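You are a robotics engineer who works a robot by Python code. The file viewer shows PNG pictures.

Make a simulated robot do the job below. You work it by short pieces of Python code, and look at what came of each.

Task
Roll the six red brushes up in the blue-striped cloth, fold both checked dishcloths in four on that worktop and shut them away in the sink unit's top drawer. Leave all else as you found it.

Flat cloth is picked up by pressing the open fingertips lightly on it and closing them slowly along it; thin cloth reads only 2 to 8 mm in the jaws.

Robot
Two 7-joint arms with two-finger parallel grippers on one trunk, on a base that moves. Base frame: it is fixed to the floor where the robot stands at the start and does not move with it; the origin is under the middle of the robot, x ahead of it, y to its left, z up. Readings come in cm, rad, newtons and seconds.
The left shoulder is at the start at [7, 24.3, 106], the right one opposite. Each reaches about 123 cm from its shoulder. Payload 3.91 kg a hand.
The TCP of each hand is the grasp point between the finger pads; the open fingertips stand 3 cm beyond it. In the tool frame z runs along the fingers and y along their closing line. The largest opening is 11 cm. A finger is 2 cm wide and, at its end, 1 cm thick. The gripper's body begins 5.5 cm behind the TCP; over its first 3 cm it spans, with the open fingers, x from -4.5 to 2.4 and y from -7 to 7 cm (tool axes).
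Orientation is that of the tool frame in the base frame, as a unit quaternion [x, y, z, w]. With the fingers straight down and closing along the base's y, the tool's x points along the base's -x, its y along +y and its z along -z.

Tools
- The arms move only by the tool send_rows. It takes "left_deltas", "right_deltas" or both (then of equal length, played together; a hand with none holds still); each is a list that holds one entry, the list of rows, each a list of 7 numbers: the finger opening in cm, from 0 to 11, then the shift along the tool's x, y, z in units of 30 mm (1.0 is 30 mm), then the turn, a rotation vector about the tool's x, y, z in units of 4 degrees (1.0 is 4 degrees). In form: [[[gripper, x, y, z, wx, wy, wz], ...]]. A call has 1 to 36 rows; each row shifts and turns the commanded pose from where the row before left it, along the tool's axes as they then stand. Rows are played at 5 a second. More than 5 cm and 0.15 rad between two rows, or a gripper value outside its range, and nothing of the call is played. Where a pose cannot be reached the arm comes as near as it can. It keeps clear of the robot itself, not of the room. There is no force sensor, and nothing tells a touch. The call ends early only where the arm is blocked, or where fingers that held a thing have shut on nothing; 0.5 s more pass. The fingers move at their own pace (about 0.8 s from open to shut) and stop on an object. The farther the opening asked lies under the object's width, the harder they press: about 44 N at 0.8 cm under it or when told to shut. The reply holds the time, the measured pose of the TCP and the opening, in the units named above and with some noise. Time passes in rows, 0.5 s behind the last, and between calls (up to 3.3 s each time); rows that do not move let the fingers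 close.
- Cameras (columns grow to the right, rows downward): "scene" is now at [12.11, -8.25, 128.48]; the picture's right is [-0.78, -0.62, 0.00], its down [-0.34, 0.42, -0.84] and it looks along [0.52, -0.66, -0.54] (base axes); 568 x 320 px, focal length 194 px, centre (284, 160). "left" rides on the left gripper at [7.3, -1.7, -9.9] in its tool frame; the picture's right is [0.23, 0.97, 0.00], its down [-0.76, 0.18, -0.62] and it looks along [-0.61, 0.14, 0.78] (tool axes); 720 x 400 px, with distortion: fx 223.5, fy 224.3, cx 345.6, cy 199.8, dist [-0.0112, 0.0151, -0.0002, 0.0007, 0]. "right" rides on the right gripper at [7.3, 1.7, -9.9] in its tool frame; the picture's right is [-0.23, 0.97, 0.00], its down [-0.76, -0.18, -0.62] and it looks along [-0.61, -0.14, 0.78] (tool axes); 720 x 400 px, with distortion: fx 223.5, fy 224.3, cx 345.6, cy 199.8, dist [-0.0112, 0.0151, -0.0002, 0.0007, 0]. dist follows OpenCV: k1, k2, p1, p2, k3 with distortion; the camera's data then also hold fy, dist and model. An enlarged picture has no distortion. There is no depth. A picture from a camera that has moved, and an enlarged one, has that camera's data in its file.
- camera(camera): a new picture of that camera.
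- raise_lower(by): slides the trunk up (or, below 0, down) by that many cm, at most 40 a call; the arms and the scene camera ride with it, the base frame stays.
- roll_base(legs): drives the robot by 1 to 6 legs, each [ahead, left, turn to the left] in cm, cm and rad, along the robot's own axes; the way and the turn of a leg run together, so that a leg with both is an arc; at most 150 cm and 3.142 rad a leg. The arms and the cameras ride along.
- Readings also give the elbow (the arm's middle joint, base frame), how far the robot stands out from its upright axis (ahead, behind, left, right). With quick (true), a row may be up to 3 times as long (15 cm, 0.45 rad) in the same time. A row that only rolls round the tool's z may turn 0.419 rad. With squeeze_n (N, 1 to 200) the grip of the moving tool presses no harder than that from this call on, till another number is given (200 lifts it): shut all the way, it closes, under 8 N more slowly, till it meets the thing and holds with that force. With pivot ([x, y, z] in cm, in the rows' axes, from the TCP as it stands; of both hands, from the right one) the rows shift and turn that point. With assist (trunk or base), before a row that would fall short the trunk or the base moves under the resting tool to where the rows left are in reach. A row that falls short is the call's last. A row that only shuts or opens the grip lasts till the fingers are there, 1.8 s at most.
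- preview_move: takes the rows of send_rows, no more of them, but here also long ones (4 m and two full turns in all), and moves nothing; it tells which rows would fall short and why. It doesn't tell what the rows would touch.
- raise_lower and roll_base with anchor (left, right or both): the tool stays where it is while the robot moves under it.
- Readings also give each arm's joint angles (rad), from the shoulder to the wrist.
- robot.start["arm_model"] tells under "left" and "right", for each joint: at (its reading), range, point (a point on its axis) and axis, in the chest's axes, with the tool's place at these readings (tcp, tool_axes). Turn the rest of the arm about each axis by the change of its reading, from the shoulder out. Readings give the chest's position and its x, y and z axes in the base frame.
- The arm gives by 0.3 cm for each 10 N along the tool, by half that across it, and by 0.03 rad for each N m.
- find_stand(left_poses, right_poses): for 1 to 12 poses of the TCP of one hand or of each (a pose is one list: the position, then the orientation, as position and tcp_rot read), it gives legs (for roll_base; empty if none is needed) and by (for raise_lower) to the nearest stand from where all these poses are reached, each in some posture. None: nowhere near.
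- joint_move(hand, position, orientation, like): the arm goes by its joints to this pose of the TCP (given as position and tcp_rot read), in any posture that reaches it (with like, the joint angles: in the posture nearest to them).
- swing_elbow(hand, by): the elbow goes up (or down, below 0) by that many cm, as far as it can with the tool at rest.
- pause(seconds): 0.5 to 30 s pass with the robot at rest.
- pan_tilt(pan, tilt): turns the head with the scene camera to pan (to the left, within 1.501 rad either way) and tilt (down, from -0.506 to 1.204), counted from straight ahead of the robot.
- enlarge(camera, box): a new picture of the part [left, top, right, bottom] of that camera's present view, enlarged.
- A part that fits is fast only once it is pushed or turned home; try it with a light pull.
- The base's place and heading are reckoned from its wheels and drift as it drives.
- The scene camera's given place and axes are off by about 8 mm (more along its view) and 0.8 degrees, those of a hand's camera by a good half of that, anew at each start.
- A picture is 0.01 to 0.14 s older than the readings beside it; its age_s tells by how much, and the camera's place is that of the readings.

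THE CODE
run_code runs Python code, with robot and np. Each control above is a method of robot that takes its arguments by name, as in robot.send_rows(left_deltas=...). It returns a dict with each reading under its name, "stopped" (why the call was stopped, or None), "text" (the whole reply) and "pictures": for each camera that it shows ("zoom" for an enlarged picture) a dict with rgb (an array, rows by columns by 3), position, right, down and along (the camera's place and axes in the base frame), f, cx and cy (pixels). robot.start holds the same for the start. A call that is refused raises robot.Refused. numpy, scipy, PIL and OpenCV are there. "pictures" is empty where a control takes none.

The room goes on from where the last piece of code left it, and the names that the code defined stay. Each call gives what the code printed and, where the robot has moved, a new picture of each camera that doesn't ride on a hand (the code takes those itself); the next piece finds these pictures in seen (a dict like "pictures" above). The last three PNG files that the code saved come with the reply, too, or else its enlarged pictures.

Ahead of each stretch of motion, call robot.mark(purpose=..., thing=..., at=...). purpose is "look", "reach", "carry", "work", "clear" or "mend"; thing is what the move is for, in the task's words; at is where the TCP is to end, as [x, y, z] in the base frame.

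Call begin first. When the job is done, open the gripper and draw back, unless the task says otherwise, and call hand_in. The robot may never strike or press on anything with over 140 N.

Request:
begin()

```text
The code runs in /workdir/runs/start0.
time: 0.0
left_position: [80.37, -12.46, 98.64]
left_tcp_rot: [0.0, 1.0, 0.0, 0.0]
left_grip_width: 11.0
left_joint angles: [1.681, 0.244, -1.489, 1.477, 1.662, -1.682, 1.243]
left_elbow: [60.0, 33.7, 112.2]
right_position: [46.93, -57.17, 101.15]
right_tcp_rot: [0.0, 1.0, 0.001, 0.001]
right_grip_width: 11.0
right_joint angles: [0.487, 2.035, -0.433, 2.224, 1.95, -1.396, 0.412]
right_elbow: [-0.7, -73.3, 127.8]
trunk travel left (down, up): [-50.5, 43.5]
robot x, y, heading: [-0.1, -0.04, 0.001]
stands out: [86.0, 27.0, 41.0, 83.0]
chest position: [0.8, -0.46, 105.95]
chest axes: [[1.0, 0.0002, -0.0076], [-0.0002, 1.0, 0.0043], [0.0076, -0.0043, 1.0]]
head pan, tilt: [-0.897, 0.56]
at 0 s; pictures: scene
```

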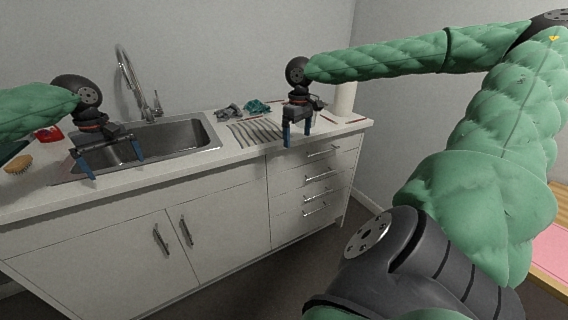

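```python
import json
from PIL import Image
print(robot.start.keys())
print({k:v for k,v in robot.start.items() if k not in ('pictures',)})
def save(p,name,scale=1):
    im=Image.fromarray(np.asarray(p['rgb']).astype(np.uint8))
    if scale!=1: im=im.resize((int(im.width*scale),int(im.height*scale)),Image.LANCZOS)
    im.save(name)
r=robot.enlarge(camera='scene',box=[200,80,380,180]); p=r['pictures']['zoom']; print(r['text']); print({k:v for k,v in p.items() if k!='rgb'},p['rgb'].shape); save(p,'z1.png')
r=robot.camera(camera='left'); save(r['pictures']['left'],'l.png')
r=robot.camera(camera='right'); save(r['pictures']['right'],'r.png')
print({k:v for k,v in r['pictures']['right'].items() if k!='rgb'})
```

```text
dict_keys(['stopped', 'text', 'time', 'left_position', 'left_tcp_rot', 'left_grip_width', 'left_joint angles', 'left_elbow', 'right_position', 'right_tcp_rot', 'right_grip_width', 'right_joint angles', 'right_elbow', 'trunk travel left (down, up)', 'robot x, y, heading', 'stands out', 'chest position', 'chest axes', 'head pan, tilt', 'pictures', 'arm_model'])
{'stopped': None, 'text': 'time: 0.0\nleft_position: [80.37, -12.46, 98.64]\nleft_tcp_rot: [0.0, 1.0, 0.0, 0.0]\nleft_grip_width: 11.0\nleft_joint angles: [1.681, 0.244, -1.489, 1.477, 1.662, -1.682, 1.243]\nleft_elbow: [60.0, 33.7, 112.2]\nright_position: [46.93, -57.17, 101.15]\nright_tcp_rot: [0.0, 1.0, 0.001, 0.001]\nright_grip_width: 11.0\nright_joint angles: [0.487, 2.035, -0.433, 2.224, 1.95, -1.396, 0.412]\nright_elbow: [-0.7, -73.3, 127.8]\ntrunk travel left (down, up): [-50.5, 43.5]\nrobot x, y, heading: [-0.1, -0.04, 0.001]\nstands out: [86.0, 27.0, 41.0, 83.0]\nchest position: [0.8, -0.46, 105.95]\nchest axes: [[1.0, 0.0002, -0.0076], [-0.0002, 1.0, 0.0043], [0.0076, -0.0043, 1.0]]\nhead pan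, tilt: [-0.897, 0.56]', 'time': 0.0, 'left_position': [80.37, -12.46, 98.64], 'left_tcp_rot': [0.0, 1.0, 0.0, 0.0], 'left_grip_width': 11.0, 'left_joint angles': [1.681, 0.244, -1.489, 1.477, 1.662, -1.682, 1.243], 'left_elbow': [60.0, 33.7, 112.2], 'right_position': [46.93, -57.17, 101.15], 'right_tcp_rot': [0.0, 1.0, 0.001, 0.001], 'right_grip_width': 11.0, 'right_joint angles': [0.487, 2.035, -0.433, 2.224, 1.95, -1.396, 0.412], 'right_elbow': [-0.7, -73.3, 127.8], 'trunk travel left (down, up)': [-50.5, 43.5], 'robot x, y, heading': [-0.1, -0.04, 0.001], 'stands out': [86.0, 27.0, 41.0, 83.0], 'chest position': [0.8, -0.46, 105.95], 'chest axes': [[1.0, 0.0002, -0.0076], [-0.0002, 1.0, 0.0043], [0.0076, -0.0043, 1.0]], 'head pan, tilt': [-0.897, 0.56], 'arm_model': {'left': {'at': [1.68075, 0.24417, -1.48911, 1.47672, 1.66173, -1.6818, 1.2425], 'range': [[-1.15192, 2.96706], [-0.40143, 2.56563], [-2.56563, 2.56563], [0.03491, 2.51327], [-2.86234, 2.86234], [-2.00713, 2.00713], [-3.00197, 3.00197]], 'point': [[6.2, 16.04, 0.05], [6.2, 24.71, 0.01], [21.83, 28.63, 1.84], [59.17, 34.21, 6.53], [67.75, 20.43, 8.88], [78.58, -11.46, 13.08], [78.66, -11.51, 7.58]], 'axis': [[0.0, -1.0, 0.0043], [-0.1173, 0.0043, 0.9931], [-0.9637, -0.2421, -0.1128], [0.1365, -0.0834, -0.9871], [-0.3191, 0.9396, -0.1235], [-0.9464, -0.3229, -0.0116], [-0.0151, 0.0083, 0.9999]], 'slides': [False, False, False, False, False, False, False], 'tcp': [78.86, -11.62, -5.92], 'tool_axes': [[-0.9999, -0.0005, -0.0151], [-0.0004, 1.0, -0.0083], [0.0151, -0.0083, -0.9999]]}, 'right': {'at': [0.48712, 2.0354, -0.43337, 2.22425, 1.94988, -1.39661, 0.4119], 'range': [[-1.15192, 2.96706], [-0.40143, 2.56563], [-2.56563, 2.56563], [0.03491, 2.51327], [-2.86234, 2.86234], [-2.00713, 2.00713], [-3.00197, 3.00197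]], 'point': [[6.2, -15.13, 0.19], [6.2, -23.79, 0.22], [2.75, -38.27, 6.68], [-1.68, -72.75, 22.13], [14.36, -69.52, 20.95], [45.08, -56.16, 15.46], [45.17, -56.2, 9.96]], 'axis': [[0.0, -1.0, 0.0043], [-0.8802, -0.002, -0.4747], [-0.2127, -0.8923, 0.3982], [-0.0154, 0.4105, 0.9117], [0.905, 0.3934, -0.1618], [0.4006, -0.9161, 0.0134], [0.0161, -0.0076, -0.9998]], 'slides': [False, False, False, False, False, False, False], 'tcp': [45.38, -56.31, -3.54], 'tool_axes': [[-0.9999, -0.0004, -0.0161], [-0.0003, 1.0, -0.0076], [0.0161, -0.0076, -0.9998]]}}}
3.16 times; it has an f, cx and cy of its own
{'position': array([ 12.11,  -8.25, 128.48]), 'right': array([-0.7819, -0.6234,  0.0032]), 'down': array([-0.3374,  0.4188, -0.8431]), 'along': array([ 0.5243, -0.6603, -0.5378]), 'f': 612.4, 'cx': 265.1, 'cy': 254.7, 'age_s': 0.034} (320, 568, 3)
{'position': array([ 39.61, -55.48, 110.98]), 'right': array([0.2269, 0.974 , 0.001 ]), 'down': array([ 0.7613, -0.178 ,  0.6235]), 'along': array([ 0.6074, -0.1407, -0.7818]), 'f': 223.5, 'cx': 345.6, 'cy': 199.8, 'fy': 224.3, 'dist': array([-0.0112,  0.0151, -0.0002,  0.0007,  0.    ]), 'model': 'radial', 'age_s': 0.038}
at 0 s; pictures: z1.png, l.png, r.png
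```

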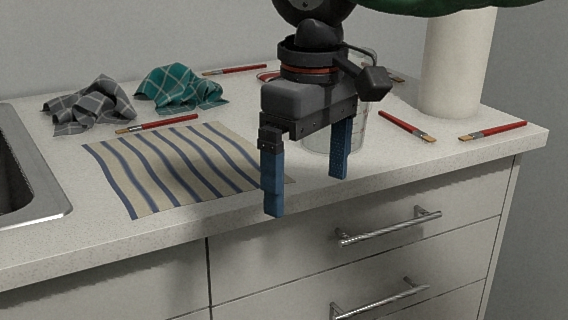

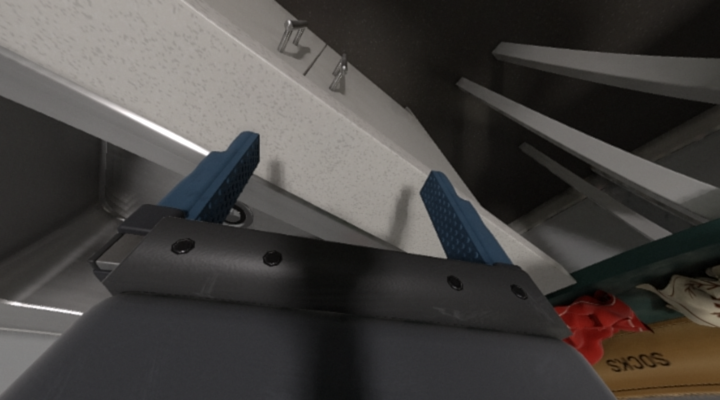

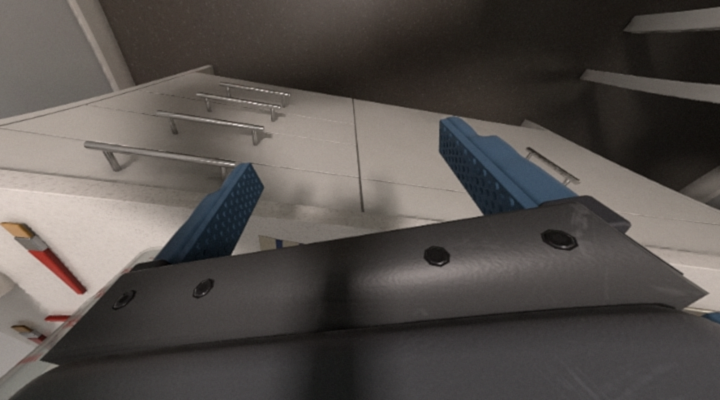

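```python
def zoom(box,name,cam='scene',scale=2):
    r=robot.enlarge(camera=cam,box=box); p=r['pictures']['zoom']; save(p,name,scale); return p
z1=zoom([205,92,300,150],'z1.png')
z2=zoom([280,78,380,138],'z2.png')
z3=zoom([0,90,230,230],'z3.png')
```

```text
at 0 s; pictures: z1.png, z2.png, z3.png
```

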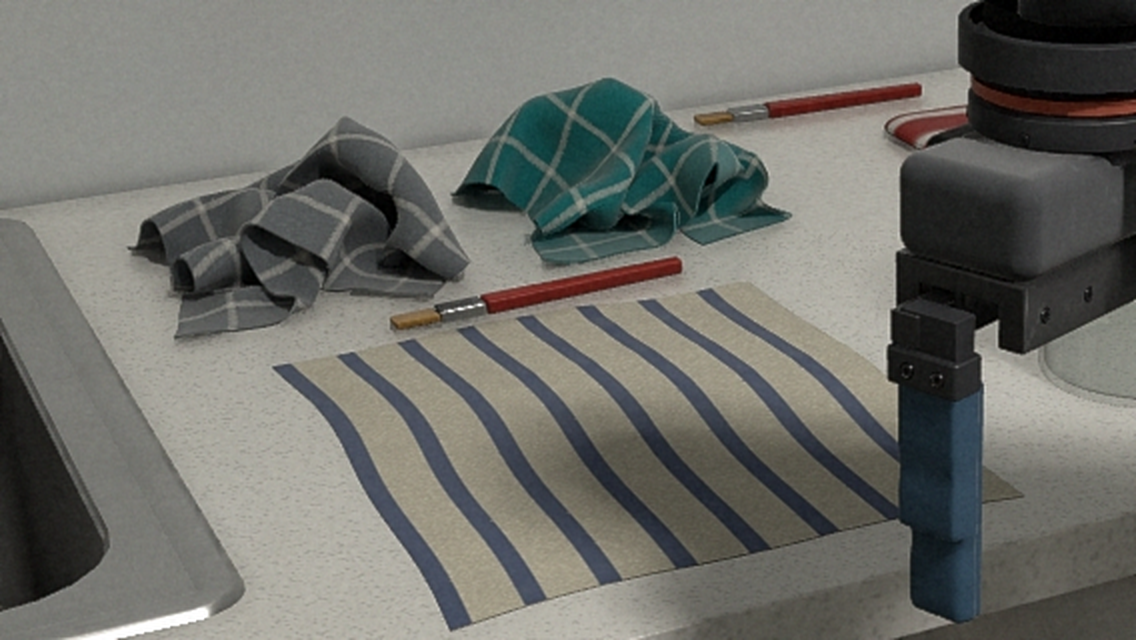

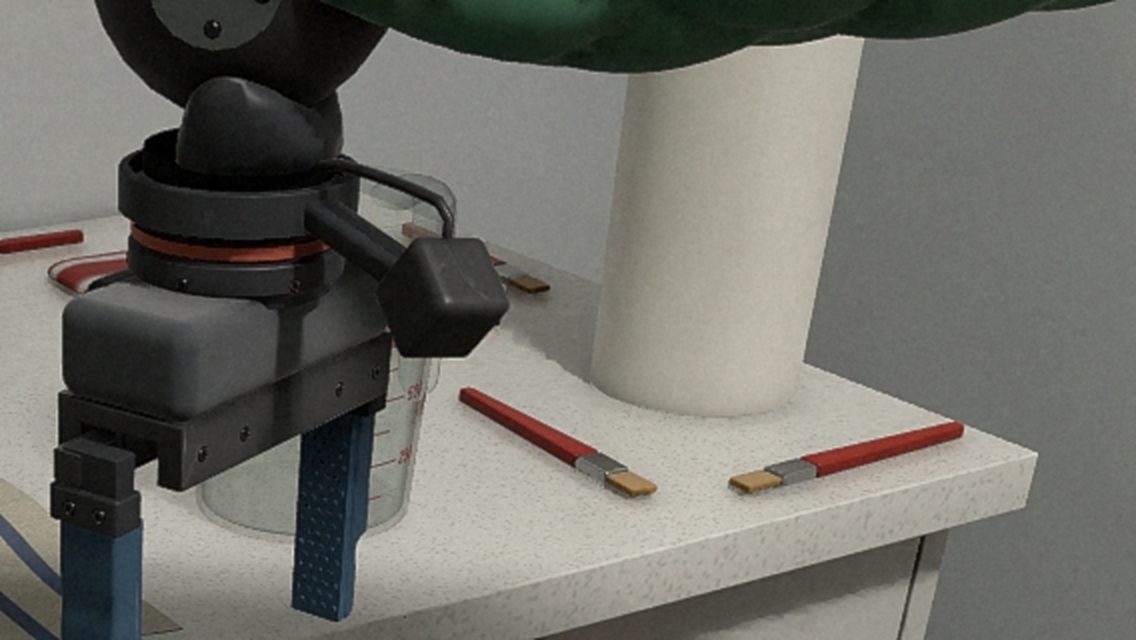

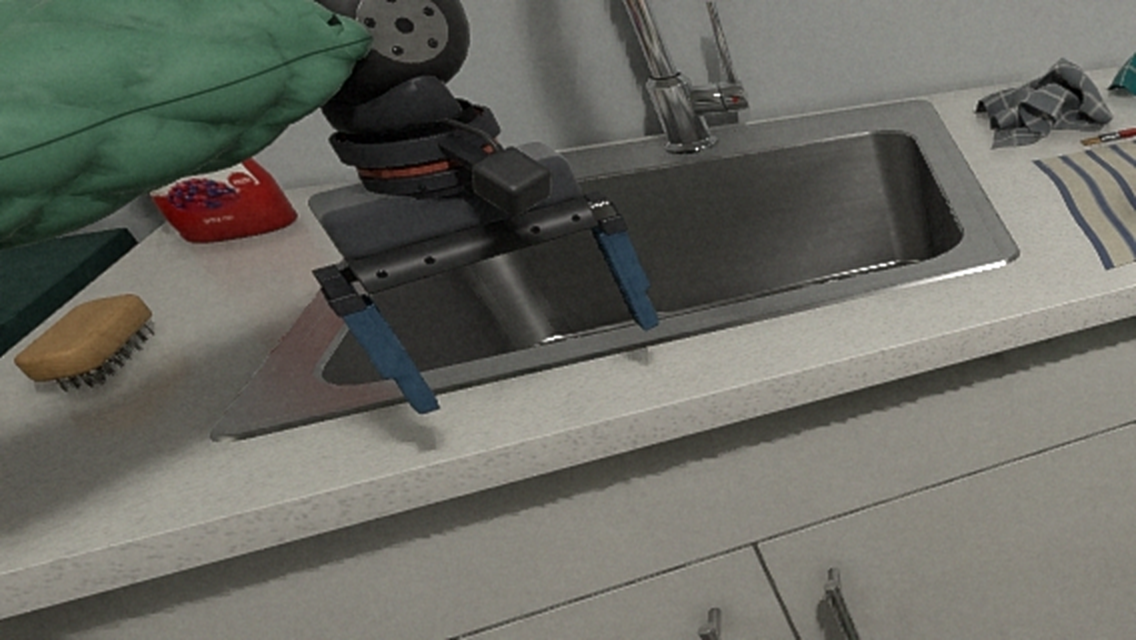

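```python
import cv2
from scipy.spatial.transform import Rotation as R
np.set_printoptions(precision=2,suppress=True,linewidth=160)
def ray(p,u,v,s=1):
    u=(u+0.5)/s-0.5 if s!=1 else u; v=(v+0.5)/s-0.5 if s!=1 else v
    fx=p['f']; fy=p.get('fy',fx)
    if 'dist' in p and p['dist'] is not None:
        K=np.array([[fx,0,p['cx']],[0,fy,p['cy']],[0,0,1.]])
        x,y=cv2.undistortPoints(np.array([[[u,v]]],float),K,np.array(p['dist'],float))[0,0]
    else:
        x=(u-p['cx'])/fx; y=(v-p['cy'])/fy
    d=np.array(p['along'])+x*np.array(p['right'])+y*np.array(p['down'])
    return np.array(p['position'],float),d/np.linalg.norm(d)
def onz(p,u,v,z,s=1):
    o,d=ray(p,u,v,s); return o+d*(z-o[2])/d[2]
def tri(*rs):
    A=np.zeros((3,3));b=np.zeros(3)
    for o,d in rs:
        M=np.eye(3)-np.outer(d,d);A+=M;b+=M@o
    x=np.linalg.solve(A,b)
    return x,[round(float(np.linalg.norm(np.cross(x-o,d))),2) for o,d in rs]
def proj(p,X,s=1):
    X=np.array(X,float)-p['position']
    z=X@p['along'];x=X@p['right']/z;y=X@p['down']/z
    if 'dist' in p:
        k1,k2,p1,p2,k3=p['dist'];r2=x*x+y*y;c=1+k1*r2+k2*r2*r2+k3*r2**3
        x,y=x*c+2*p1*x*y+p2*(r2+2*x*x),y*c+p1*(r2+2*y*y)+2*p2*x*y
    return np.array([(p['f']*x+p['cx']+0.5)*s-0.5,(p.get('fy',p['f'])*y+p['cy']+0.5)*s-0.5])
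r1=zoom([0,130,240,380],'z1.png','right')
r2=zoom([150,50,420,260],'z2.png','right')
z4=zoom([255,115,380,235],'z3.png')
print(r1['rgb'].shape,r2['rgb'].shape,z4['rgb'].shape)
```

```text
(399, 720, 3) (399, 720, 3) (320, 568, 3)
at 0 s; pictures: z1.png, z2.png, z3.png
```

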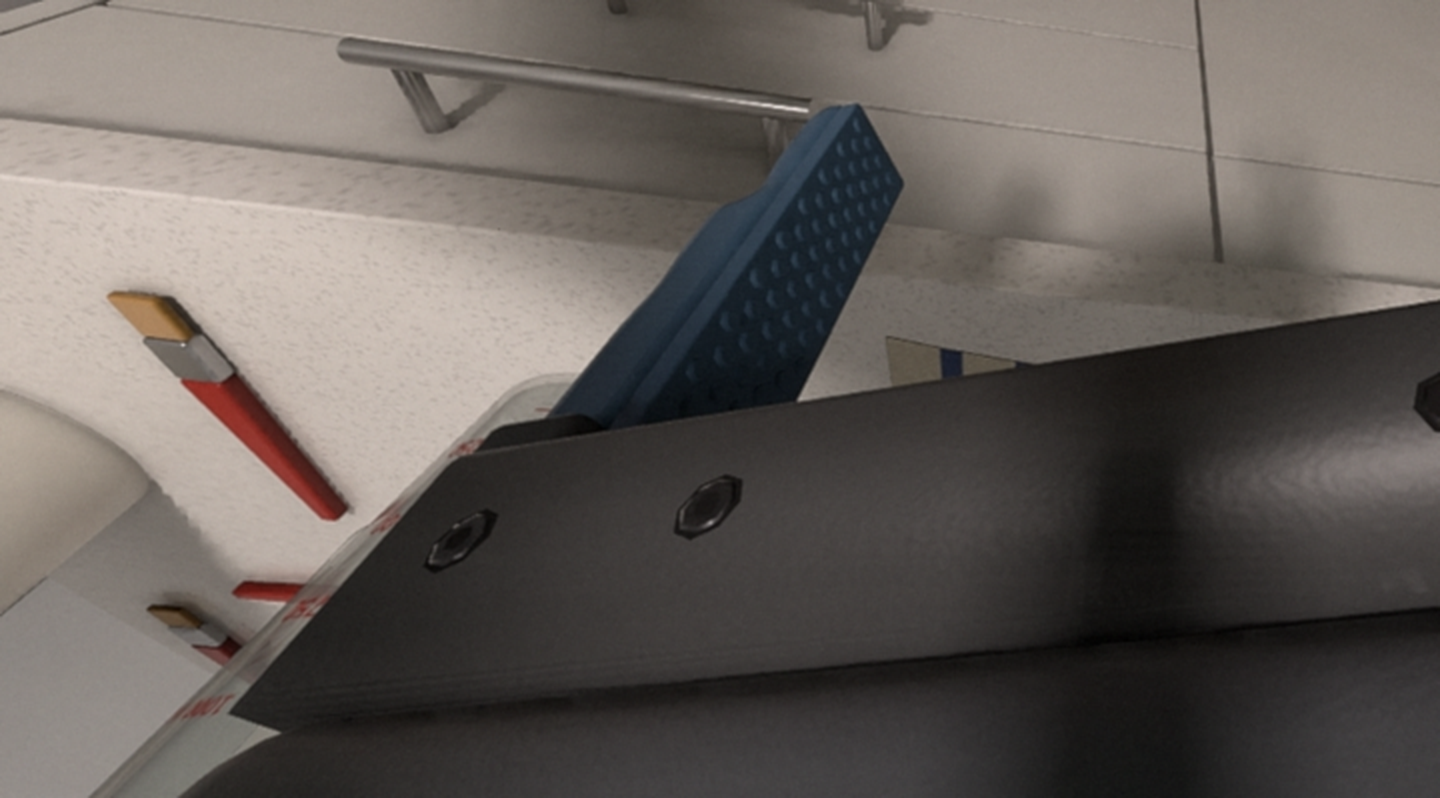

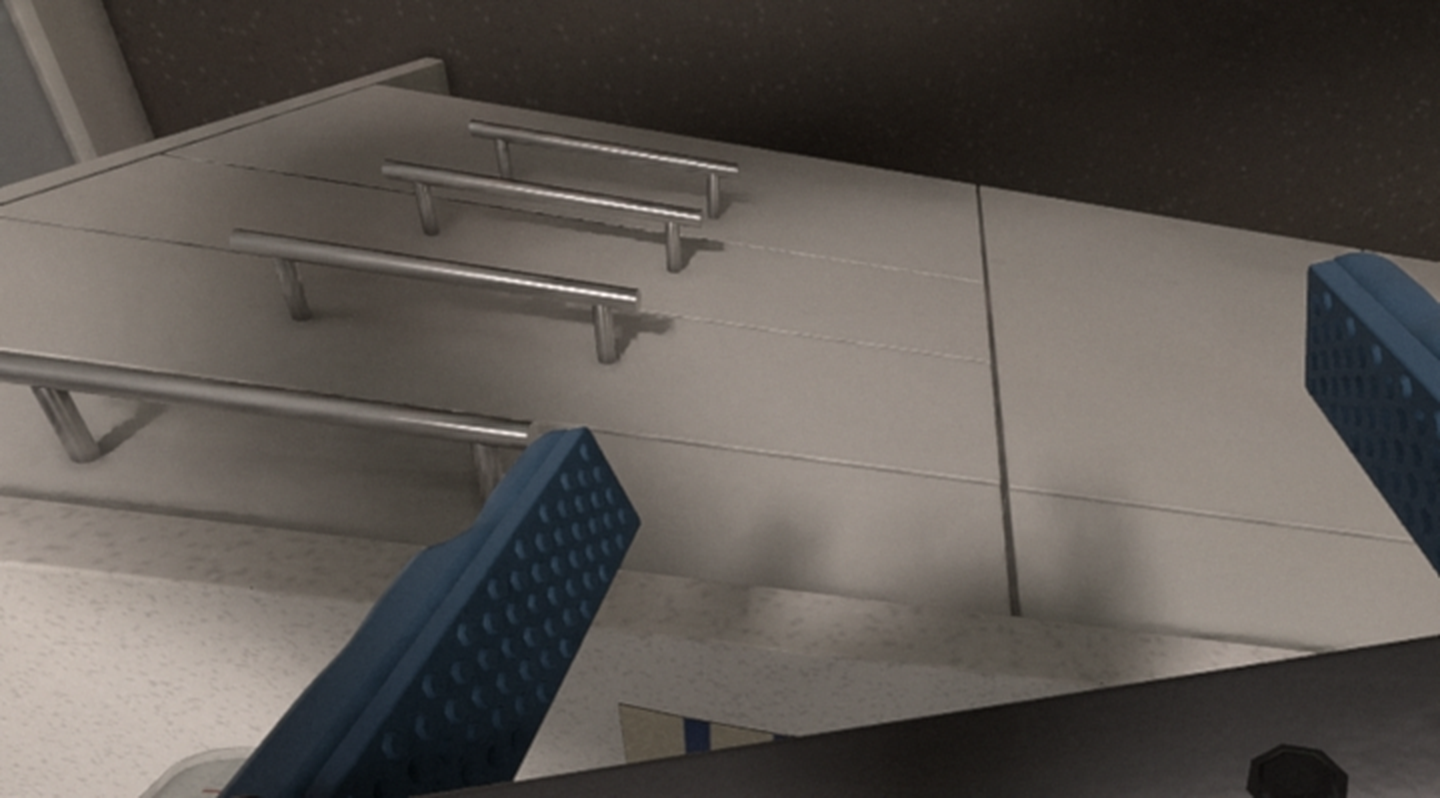

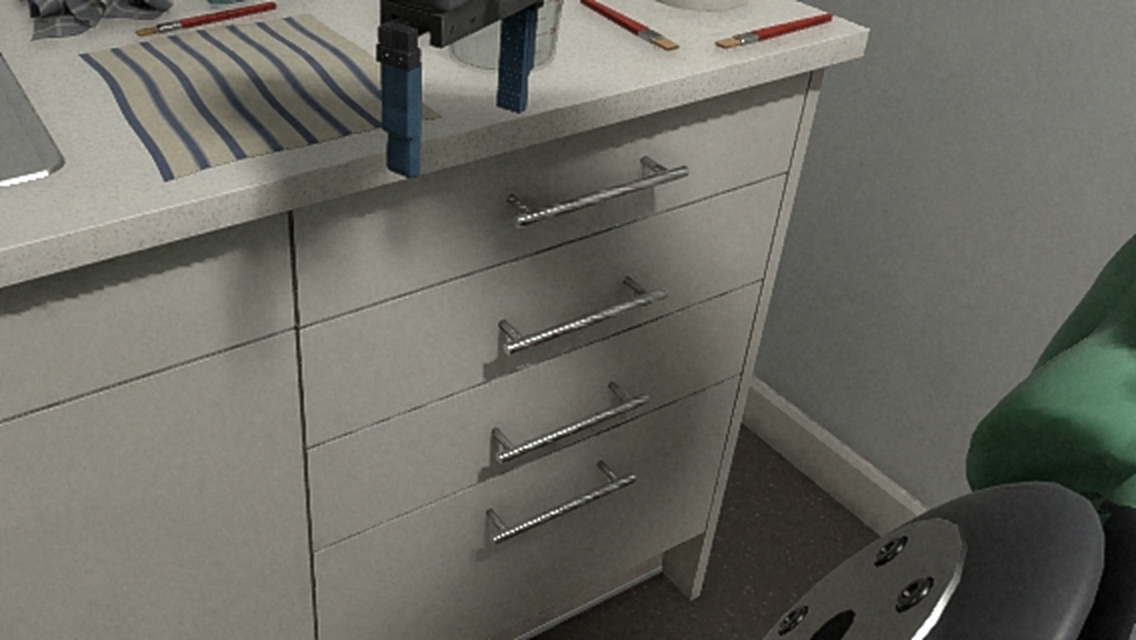

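```python
print('cloth corner',tri(ray(z1,1024,496,2),ray(r1,887,337,2)))
print('brush tip',tri(ray(z2,645,490,2),ray(r1,135,293,2)))
print('brush end',tri(ray(z2,467,394,2),ray(r1,338,515,2)))
print('h1 R',tri(ray(z4,687,171,2),ray(r1,343,49,2)))
print('h1 L',tri(ray(z4,519,221,2),ray(r2,531,433,2)))
print('h2 R',tri(ray(z4,664,294,2),ray(r2,234,239,2)))
print('h2 L',tri(ray(z4,507,350,2),ray(r2,637,297,2)))
print('h3 R',tri(ray(z4,647,399,2),ray(r2,386,169,2)))
print('h3 L',tri(ray(z4,498,459,2),ray(r2,699,215,2)))
print('gap',tri(ray(z4,297,327,2),ray(r2,1005,485,2)))
print('foot',tri(ray(z4,695,599,2),ray(r2,437,58,2)))
for z in (88,90,92):
    print(z)
    for n,p,u,v in [('corner',z2,1037,454),('edge',z2,300,626),('edge',z4,0,249),('edge',z3,0,573),('back',z1,0,208),('back',z1,950,70)]:
        print(n,onz(p,u,v,z,2))
```

```text
cloth corner (array([ 56.82, -70.69,  91.88]), [0.52, 0.52])
brush tip (array([  49.84, -100.34,   90.1 ]), [0.12, 0.12])
brush end (array([  86.69, -151.56,   72.83]), [0.24, 0.24])
h1 R (array([ 44.99, -96.52,  79.53]), [0.08, 0.08])
h1 L (array([ 51.82, -75.73,  81.17]), [0.45, 0.45])
h2 R (array([ 44.83, -95.47,  65.31]), [0.2, 0.2])
h2 L (array([ 51.84, -75.62,  66.82]), [0.4, 0.4])
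h3 R (array([ 44.71, -94.94,  51.23]), [0.47, 0.47])
h3 L (array([ 51.76, -75.53,  52.73]), [0.36, 0.36])
gap (array([ 62.27, -58.19,  75.21]), [0.45, 0.45])
foot (array([  40.1 , -115.57,    0.42]), [0.88, 0.88])
88
corner [  37.7  -123.02   88.  ]
edge [ 56.77 -80.44  88.  ]
edge [ 72.62 -39.54  88.  ]
edge [93.48 10.97 88.  ]
back [129.58 -70.42  88.  ]
back [ 105.06 -128.84   88.  ]
90
corner [  36.44 -117.35   90.  ]
edge [ 54.56 -76.88  90.  ]
edge [ 69.63 -38.    90.  ]
edge [89.46 10.02 90.  ]
back [123.78 -67.35  90.  ]
back [ 100.47 -122.88   90.  ]
92
corner [  35.18 -111.68   92.  ]
edge [ 52.36 -73.31  92.  ]
edge [ 66.64 -36.45  92.  ]
edge [85.44  9.07 92.  ]
back [117.97 -64.28  92.  ]
back [  95.87 -116.92   92.  ]
at 0 s; pictures: none, as the robot has not moved
```

```python
TH=np.radians(-22.6)
def W(X):
    X=np.array(X,float);c,s=np.cos(TH),np.sin(TH)
    return np.array([c*X[0]+s*X[1],-s*X[0]+c*X[1],X[2]])
s0=robot.start['pictures']['scene']
print('skirt',W(onz(z4,745,425,0,2)),W(onz(z4,880,532,0,2)))
for z in (0,45,75):
    print(z,[W(onz(s0,u,v,z)) for u,v in [(552,181),(567,186),(526,268),(567,298),(556,222)]])
print('brushes')
for n,p,u,v in [('b1',z1,392,322),('b1',z1,682,265),('b2',z1,696,120),('b2',z1,921,90),('b3',z2,464,394),('b3',z2,645,490),('b4',z2,730,485),('b4',z2,962,430),('b5',z2,405,230),('b5',z2,545,288)]:
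    print(n,W(onz(p,u,v,90.8,2)))
print('cloth',[W(onz(z1,u,v,90.3,2)) for u,v in [(273,367),(749,283),(1024,496),(451,630)]])
print('grey',[W(onz(z1,u,v,90.3,2)) for u,v in [(128,249),(176,337),(466,272)]])
print('teal',[W(onz(z1,u,v,90.3,2)) for u,v in [(452,195),(545,265),(792,215)]])
print('sink',[W(onz(z1,u,v,90.3,2)) for u,v in [(25,222),(243,590)]])
print('jug',[W(onz(z2,u,v,90.3,2)) for u,v in [(198,497),(408,500),(300,535)]])
print('roll',[W(onz(z2,u,v,90.3,2)) for u,v in [(592,380),(802,380),(720,416)]])
z5=zoom([470,160,568,320],'z1.png')
```

```text
skirt [ 105.63 -126.93    0.  ] [  76.84 -127.59    0.  ]
0 [array([  18.62, -329.99,    0.  ]), array([   8.65, -331.27,    0.  ]), array([  -1.84, -176.84,    0.  ]), array([ -19.83, -173.43,    0.  ]), array([   0.11, -251.66,    0.  ])]
45 [array([  17.13, -215.45,   45.  ]), array([  10.65, -216.28,   45.  ]), array([   3.83, -115.94,   45.  ]), array([  -7.86, -113.72,   45.  ]), array([   5.1 , -164.55,   45.  ])]
75 [array([  16.13, -139.09,   75.  ]), array([  11.98, -139.62,   75.  ]), array([  7.61, -75.34,  75.  ]), array([  0.12, -73.92,  75.  ]), array([   8.42, -106.48,   75.  ])]
brushes
b1 [111.22 -27.95  90.8 ]
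b1 [111.88 -43.23  90.8 ]
b2 [134.85 -54.17  90.8 ]
b2 [134.14 -69.4   90.8 ]
b3 [ 98.01 -72.66  90.8 ]
b3 [ 83.11 -71.95  90.8 ]
b4 [ 81.64 -76.    90.8 ]
b4 [ 81.55 -91.82  90.8 ]
b5 [125.35 -88.96  90.8 ]
b5 [110.84 -88.79  90.8 ]
cloth [array([109.63, -21.79,  90.3 ]), array([109.16, -45.68,  90.3 ]), array([ 81.56, -45.12,  90.3 ]), array([ 81.95, -21.03,  90.3 ])]
grey [array([129.1 , -19.29,  90.3 ]), array([115.48, -18.71,  90.3 ]), array([117.44, -33.67,  90.3 ])]
teal [array([129.62, -37.  ,  90.3 ]), array([116.51, -37.57,  90.3 ]), array([117.56, -52.2 ,  90.3 ])]
sink [array([136.1 , -15.31,  90.3 ]), array([ 88.62, -15.17,  90.3 ])]
jug [array([ 93.58, -53.31,  90.3 ]), array([ 88.47, -61.98,  90.3 ]), array([ 87.44, -55.06,  90.3 ])]
roll [array([ 97.58, -81.19,  90.3 ]), array([ 92.08, -91.4 ,  90.3 ]), array([ 89.98, -83.38,  90.3 ])]
at 0 s; pictures: z1.png
```

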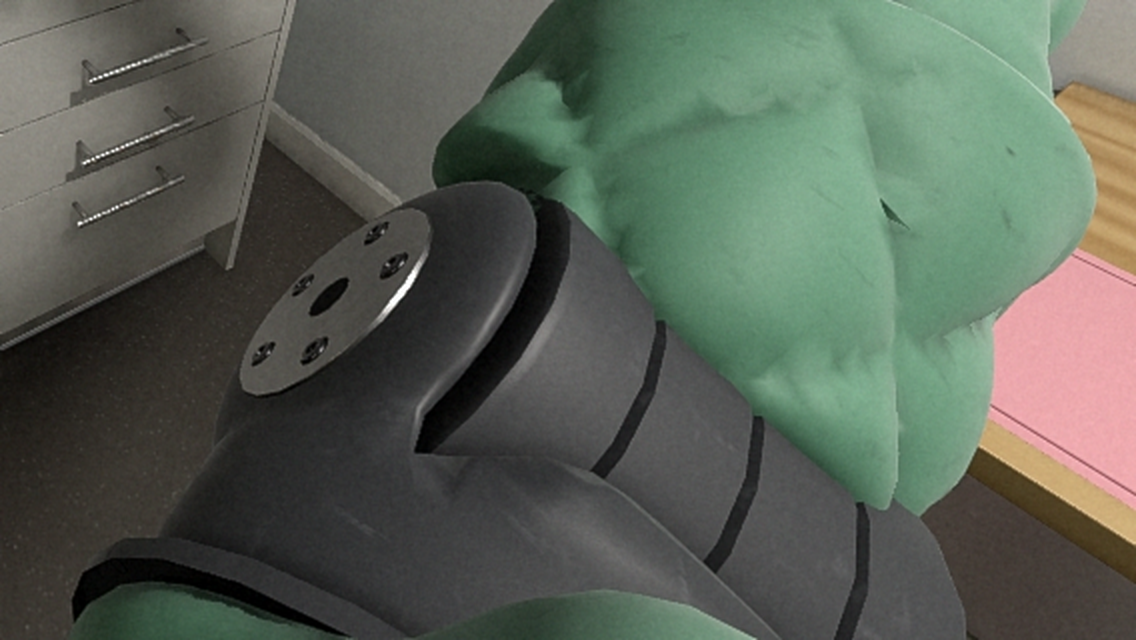

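```python
robot.mark(purpose='look',thing='worktop with brushes and cloths',at=[46.9,-57.2,129])
st=robot.raise_lower(by=28); print(st['text'])
z1=zoom([200,120,400,260],'z1.png')
```

```text
time: 4.0
left_position: [80.45, -12.48, 126.5]
left_tcp_rot: [0.0, 1.0, 0.001, -0.001]
left_grip_width: 11.0
left_joint angles: [1.679, 0.246, -1.491, 1.482, 1.662, -1.681, 1.244]
left_elbow: [60.0, 33.9, 140.2]
right_position: [46.98, -57.2, 129.04]
right_tcp_rot: [0.0, 1.0, 0.001, 0.0]
right_grip_width: 11.0
right_joint angles: [0.49, 2.037, -0.44, 2.229, 1.95, -1.395, 0.414]
right_elbow: [-0.8, -73.3, 155.9]
trunk travel left (down, up): [-78.5, 15.5]
robot x, y, heading: [-0.1, -0.04, 0.001]
stands out: [86.0, 27.0, 41.0, 84.0]
chest position: [1.04, -0.59, 134.01]
chest axes: [[1.0, 0.0002, -0.0078], [-0.0002, 1.0, 0.0044], [0.0078, -0.0044, 1.0]]
head pan, tilt: [-0.897, 0.56]
at 4 s; pictures: scene, z1.png
```

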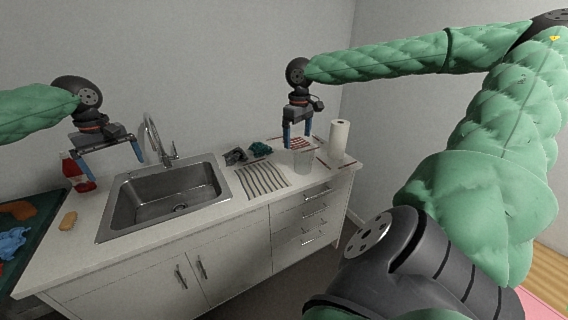

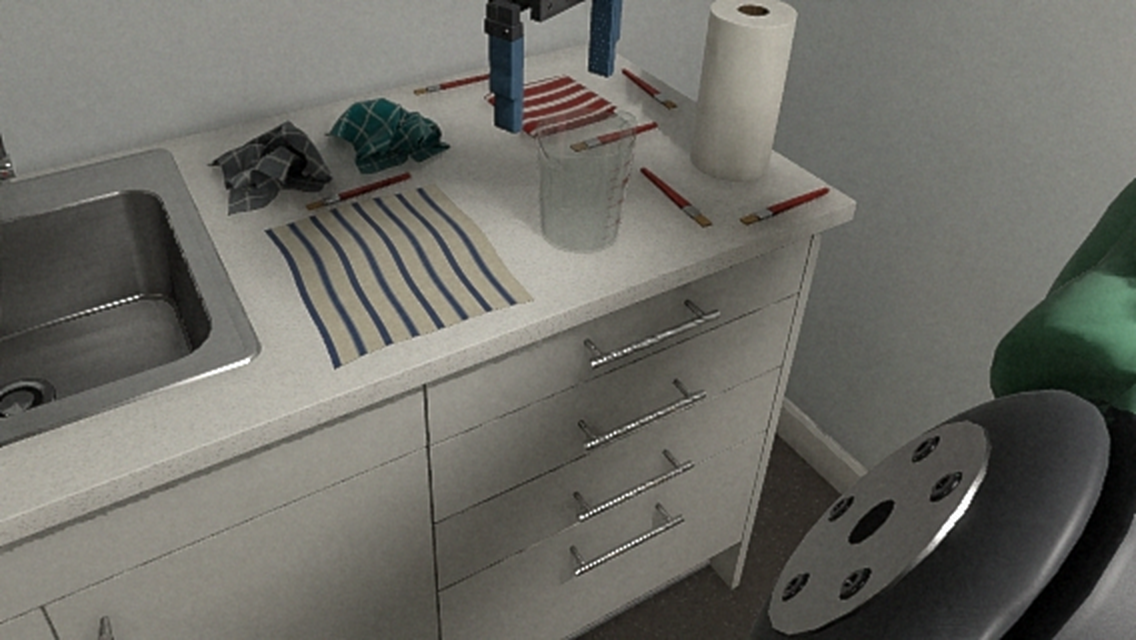

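```python
z6=z1
za=zoom([215,128,310,205],'z1.png')
zb=zoom([280,118,375,180],'z2.png')
zc=zoom([473,230,568,320],'z3.png')
s1=seen['scene']
AM=robot.start['arm_model']
def fk(hand,q):
    m=AM[hand]; Rm=np.eye(3); t=np.zeros(3); pts=[];axs=[]
    for i in range(7):
        p=Rm@np.array(m['point'][i])+t; a=Rm@np.array(m['axis'][i]); a/=np.linalg.norm(a)
        pts.append(p);axs.append(a)
        Q=R.from_rotvec(a*(q[i]-m['at'][i])).as_matrix()
        Rm=Q@Rm; t=Q@(t-p)+p
    return Rm@np.array(m['tcp'])+t, Rm@np.array(m['tool_axes']).T, np.array(pts), np.array(axs)
def chest(st): return np.array(st['chest position']),np.array(st['chest axes']).T
c,A=chest(st)
for h in ('left','right'):
    p,Rm,pts,_=fk(h,st[h+'_joint angles']); print(c+A@p,st[h+'_position'],c+A@pts[3],st[h+'_elbow'])
```

```text
[ 79.68 -12.12 127.18] [80.45, -12.48, 126.5] [ 60.25  33.7  140.13] [60.0, 33.9, 140.2]
[ 46.19 -56.79 129.66] [46.98, -57.2, 129.04] [ -0.55 -73.41 155.86] [-0.8, -73.3, 155.9]
at 4 s; pictures: z1.png, z2.png, z3.png
```

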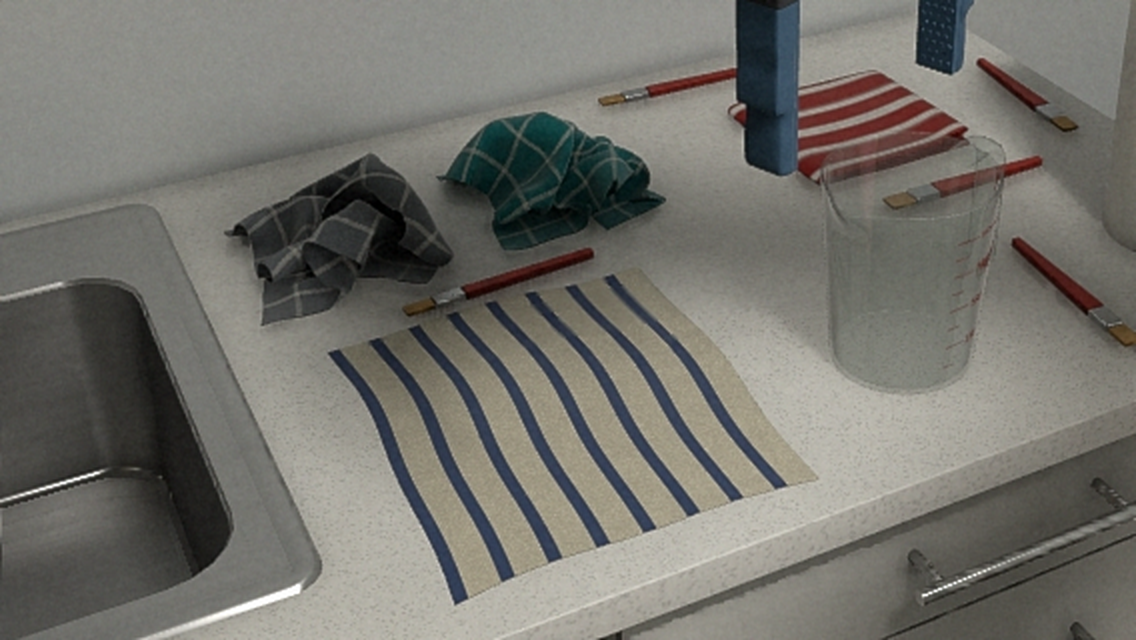

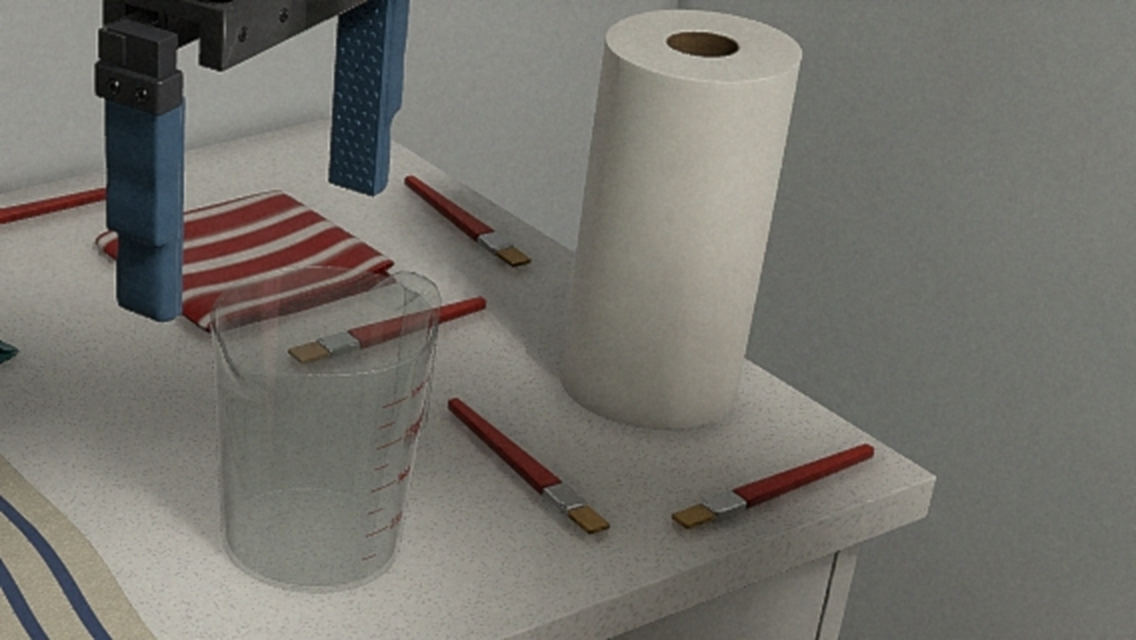

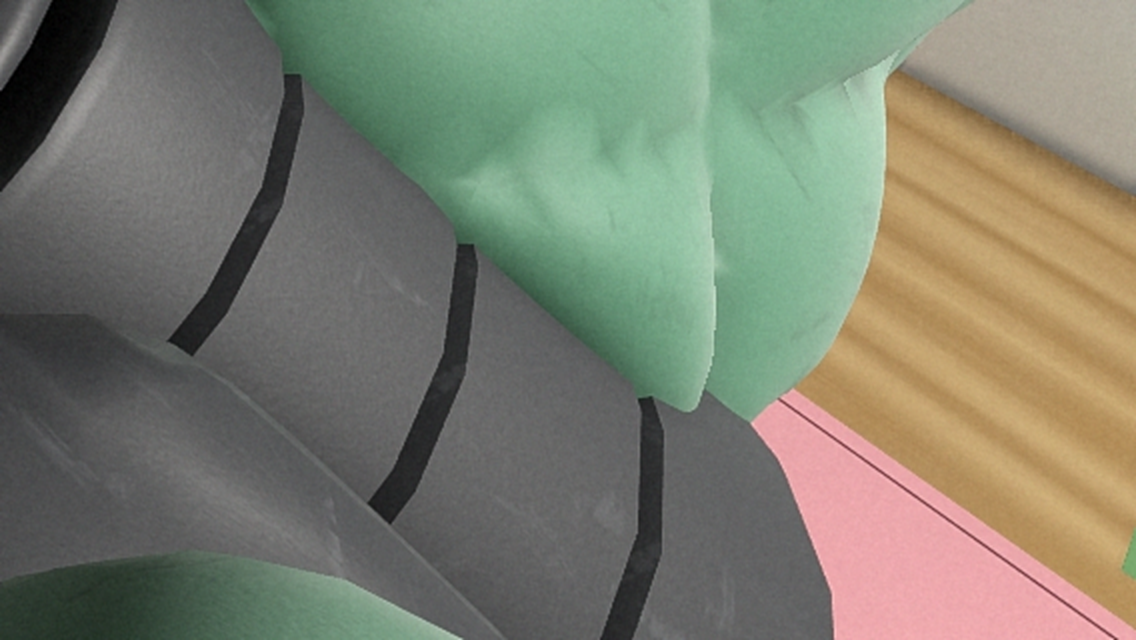

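```python
# earlier low pictures: z2 (scale 2), z4; new: za, zb, z6
print('corner',(lambda t:(W(t[0]),t[1]))(tri(ray(z2,1037,454,2),ray(zb,934,477,2))))
print('b4 end',(lambda t:(W(t[0]),t[1]))(tri(ray(z2,962,427,2),ray(zb,872,449,2))))
print('cloth NL',(lambda t:(W(t[0]),t[1]))(tri(ray(z4,165,181,2),ray(za,455,604,2))))
print('cloth NR',(lambda t:(W(t[0]),t[1]))(tri(ray(z4,440,118,2),ray(za,817,479,2))))
print('cloth FL',(lambda t:(W(t[0]),t[1]))(tri(ray(z4,80,55,2),ray(za,328,353,2))))
print('h1L',(lambda t:(W(t[0]),t[1]))(tri(ray(z4,519,221,2),ray(z6,592,364,2))))
print('h1R',(lambda t:(W(t[0]),t[1]))(tri(ray(z4,687,171,2),ray(z6,718,313,2))))
for z in (72,75,78):
    print(z,'wall edge',W(onz(z5,1075,84,z,2)),W(onz(z5,1135,97,z,2)),W(onz(zc,900,70,z,2)),W(onz(zc,1135,197,z,2)))
    print('  mat',W(onz(z5,1078,250,z,2)),W(onz(zc,795,390,z,2)),'front',W(onz(z5,990,420,z,2)),W(onz(z5,1135,525,z,2)))
for z in (113,115,117): print('rolltop',W(onz(zb,703,45,z,2)))
print('rollbase',[W(onz(zb,u,v,90.5,2)) for u,v in [(562,382),(740,395),(670,429)]])
for z in (104,106,108): print('jugtop',[W(onz(zb,u,v,z,2)) for u,v in [(214,315),(440,300),(330,373),(320,266)]])
print('jugbase',[W(onz(zb,u,v,90.5,2)) for u,v in [(223,545),(395,545),(310,589)]])
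```

```text
corner (array([ 78.09, -93.51,  90.36]), [0.05, 0.05])
b4 end (array([ 81.43, -91.7 ,  91.01]), [0.06, 0.06])
cloth NL (array([ 81.69, -21.01,  90.54]), [0.04, 0.04])
cloth NR (array([ 81.54, -45.01,  90.27]), [0.09, 0.09])
cloth FL (array([109.75, -21.9 ,  90.23]), [0.01, 0.01])
h1L (array([ 78.37, -51.75,  79.81]), [0.07, 0.07])
h1R (array([ 78.29, -71.59,  79.8 ]), [0.04, 0.04])
72 wall edge [  16.1  -147.15   72.  ] [  12.06 -149.62   72.  ] [   6.96 -140.79   72.  ] [  -3.52 -140.8    72.  ]
  mat [   8.48 -111.21   72.  ] [   2.62 -105.8    72.  ] front [  6.79 -82.08  72.  ] [ -0.32 -80.54  72.  ]
75 wall edge [  16.01 -139.49   75.  ] [  12.18 -141.83   75.  ] [   7.23 -135.9    75.  ] [  -2.88 -135.91   75.  ]
  mat [   8.79 -105.46   75.  ] [   3.05 -102.15   75.  ] front [  7.2  -77.88  75.  ] [  0.46 -76.42  75.  ]
78 wall edge [  15.91 -131.83   78.  ] [  12.3  -134.04   78.  ] [   7.5  -131.01   78.  ] [  -2.24 -131.02   78.  ]
  mat [  9.11 -99.71  78.  ] [  3.48 -98.5   78.  ] front [  7.6  -73.68  78.  ] [  1.24 -72.3   78.  ]
rolltop [ 95.02 -86.21 113.  ]
rolltop [ 91.33 -82.39 115.  ]
rolltop [ 87.64 -78.56 117.  ]
rollbase [array([ 97.1 , -80.96,  90.5 ]), array([ 90.46, -89.86,  90.5 ]), array([ 89.5 , -83.19,  90.5 ])]
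jugtop [array([ 94.69, -53.06, 104.  ]), array([ 90.25, -64.77, 104.  ]), array([ 86.63, -55.14, 104.  ]), array([ 96.69, -61.22, 104.  ])]
jugtop [array([ 91.65, -51.16, 106.  ]), array([ 87.37, -62.42, 106.  ]), array([ 83.89, -53.16, 106.  ]), array([ 93.57, -59.  , 106.  ])]
jugtop [array([ 88.6 , -49.25, 108.  ]), array([ 84.49, -60.07, 108.  ]), array([ 81.15, -51.17, 108.  ]), array([ 90.44, -56.79, 108.  ])]
jugbase [array([ 92.22, -52.62,  90.5 ]), array([ 87.58, -61.15,  90.5 ]), array([ 86.42, -54.66,  90.5 ])]
at 4 s; pictures: none, as the robot has not moved
```

```python
robot.mark(purpose='look',thing='floor on the way to the worktop',at=[46.9,-57.2,129])
st=robot.pan_tilt(pan=-0.75,tilt=1.15); print(st['text'])
p=robot.camera(camera='scene')['pictures']['scene']; save(p,'z1.png',2)
```

```text
time: 5.3
left_position: [80.41, -12.46, 126.59]
left_tcp_rot: [0.0, 1.0, 0.001, -0.001]
left_grip_width: 11.0
left_joint angles: [1.681, 0.248, -1.491, 1.484, 1.662, -1.682, 1.246]
left_elbow: [60.0, 33.9, 140.2]
right_position: [46.95, -57.19, 129.1]
right_tcp_rot: [0.0, 1.0, 0.001, 0.0]
right_grip_width: 11.0
right_joint angles: [0.492, 2.037, -0.44, 2.229, 1.951, -1.395, 0.414]
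right_elbow: [-0.8, -73.3, 155.9]
trunk travel left (down, up): [-78.5, 15.5]
robot x, y, heading: [-0.1, -0.04, 0.001]
stands out: [86.0, 27.0, 41.0, 83.0]
chest position: [1.02, -0.58, 134.02]
chest axes: [[1.0, 0.0002, -0.0076], [-0.0002, 1.0, 0.0043], [0.0076, -0.0043, 1.0]]
head pan, tilt: [-0.749, 1.15]
at 5 s; pictures: scene, z1.png
```

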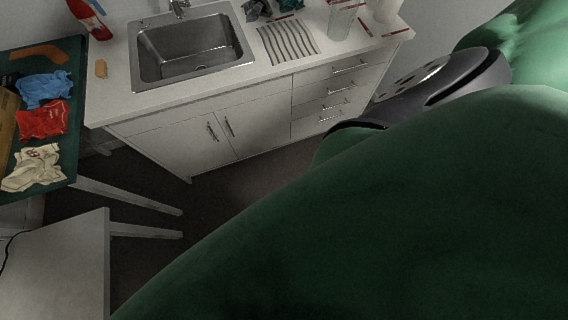

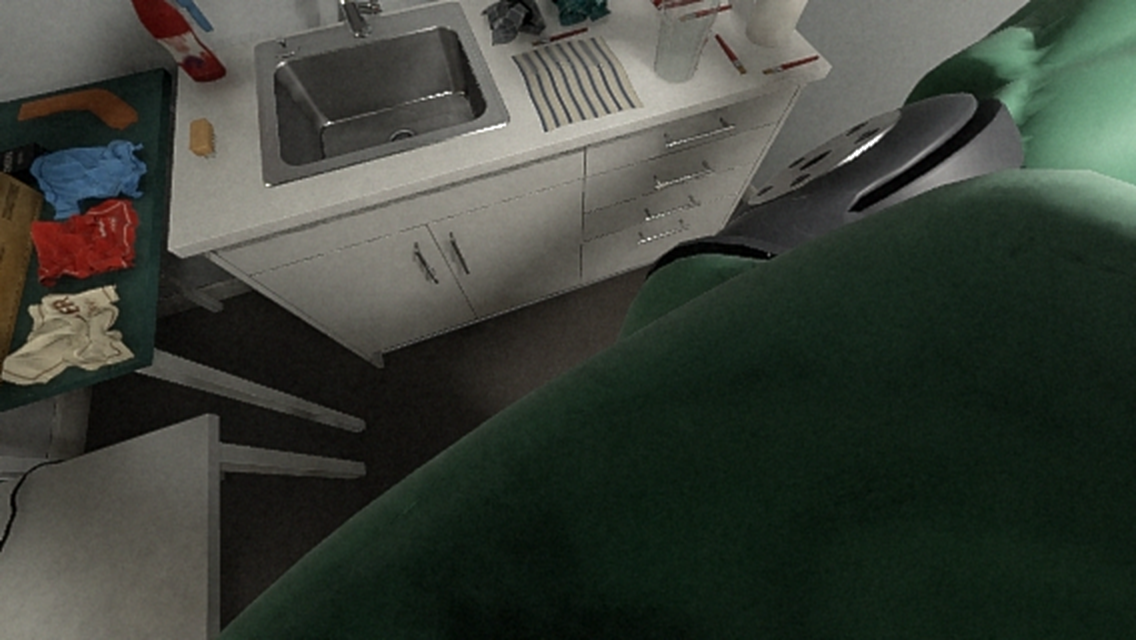

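```python
pr=robot.camera(camera='right')['pictures']['right']; save(pr,'r.png',1.5)
pl=robot.camera(camera='left')['pictures']['left']; save(pl,'l.png',1.5)
for uv in [(0,0),(180,0),(360,0),(540,0),(719,0)]: print(W(onz(pr,*uv,0)))
```

```text
[  80.79 -187.42    0.  ]
[  63.57 -112.42    0.  ]
[ 49.22 -30.48   0.  ]
[36.76 51.38  0.  ]
[ 29.88 125.78   0.  ]
at 5 s; pictures: r.png, l.png
```

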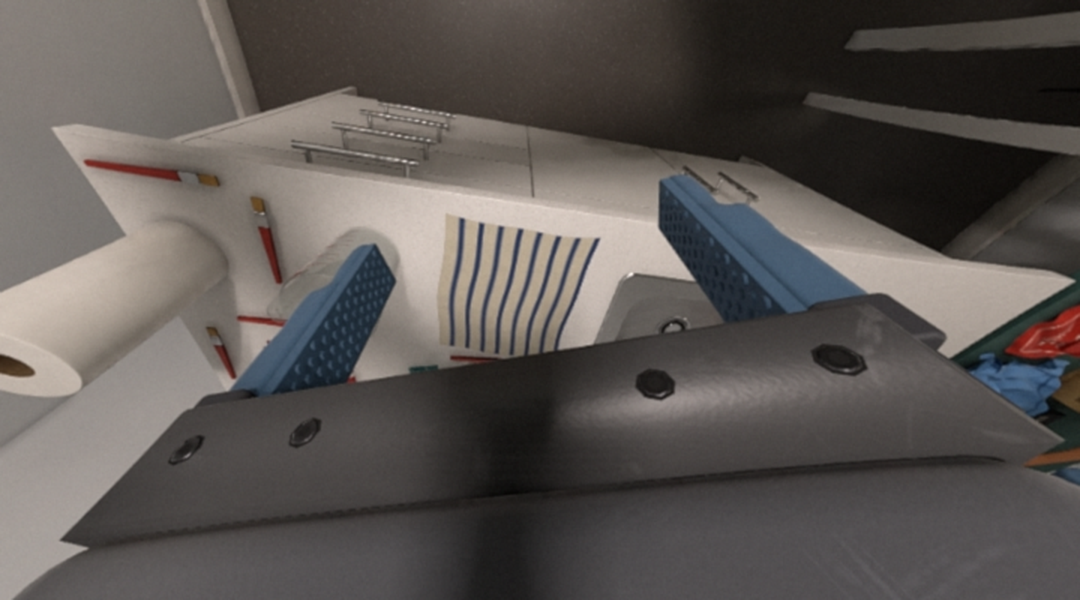

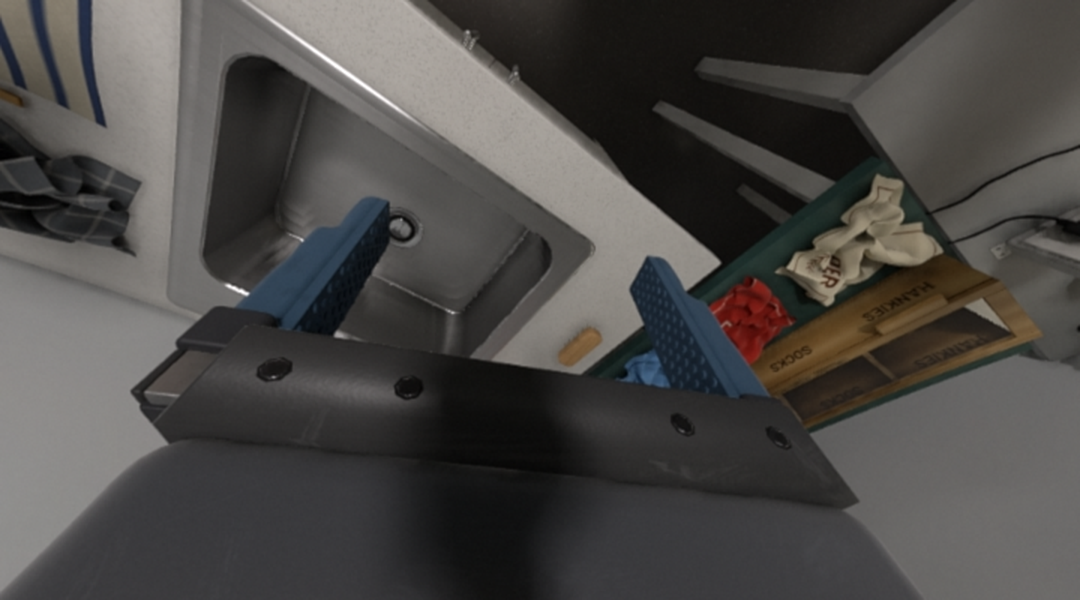

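```python
def B(X):
    X=np.array(X,float);c,s=np.cos(TH),np.sin(TH)
    return np.array([c*X[0]-s*X[1],s*X[0]+c*X[1],X[2]])
def leg_to(st,u,v,head=TH):
    x,y,h=st['robot x, y, heading']; T=B([u,v,0]); d=T[:2]-np.array([x,y])
    c,s=np.cos(h),np.sin(h); d=np.array([c*d[0]+s*d[1],-s*d[0]+c*d[1]]); th=head-h
    V=np.eye(2) if abs(th)<1e-4 else np.array([[np.sin(th),-(1-np.cos(th))],[1-np.cos(th),np.sin(th)]])/th
    a=np.linalg.solve(V,d); return [float(a[0]),float(a[1]),float(th)]
leg=leg_to(st,33,-35); print(leg)
robot.mark(purpose='reach',thing='brushes on the worktop',at=B([80,-92,129]).tolist())
st=robot.roll_base(legs=[leg]); print(st['text'])
st=robot.pan_tilt(pan=-0.2,tilt=0.85); print(st['stopped'])
print(W(st['robot x, y, heading']))
p=robot.camera(camera='scene')['pictures']['scene']; save(p,'z1.png',2)
```

```text
[25.739406827052346, -41.00838334551506, -0.39544441095071853]
time: 9.3
left_position: [87.2, -86.77, 126.56]
left_tcp_rot: [0.193, 0.981, 0.001, -0.001]
left_grip_width: 11.0
left_joint angles: [1.681, 0.246, -1.491, 1.482, 1.662, -1.682, 1.246]
left_elbow: [85.9, -36.1, 140.2]
right_position: [39.31, -115.41, 129.05]
right_tcp_rot: [0.193, 0.981, 0.002, 0.0]
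right_grip_width: 11.0
right_joint angles: [0.492, 2.037, -0.44, 2.229, 1.951, -1.395, 0.412]
right_elbow: [-11.0, -112.1, 155.9]
trunk travel left (down, up): [-78.6, 15.4]
robot x, y, heading: [17.4, -44.66, -0.391]
stands out: [86.0, 27.0, 41.0, 84.0]
chest position: [18.3, -45.59, 134.02]
chest axes: [[0.9252, -0.3794, -0.008], [0.3794, 0.9252, 0.0048], [0.0056, -0.0075, 1.0]]
head pan, tilt: [-0.749, 1.15]
None
[ 33.22 -34.53  -0.39]
at 11 s; pictures: scene, z1.png
```

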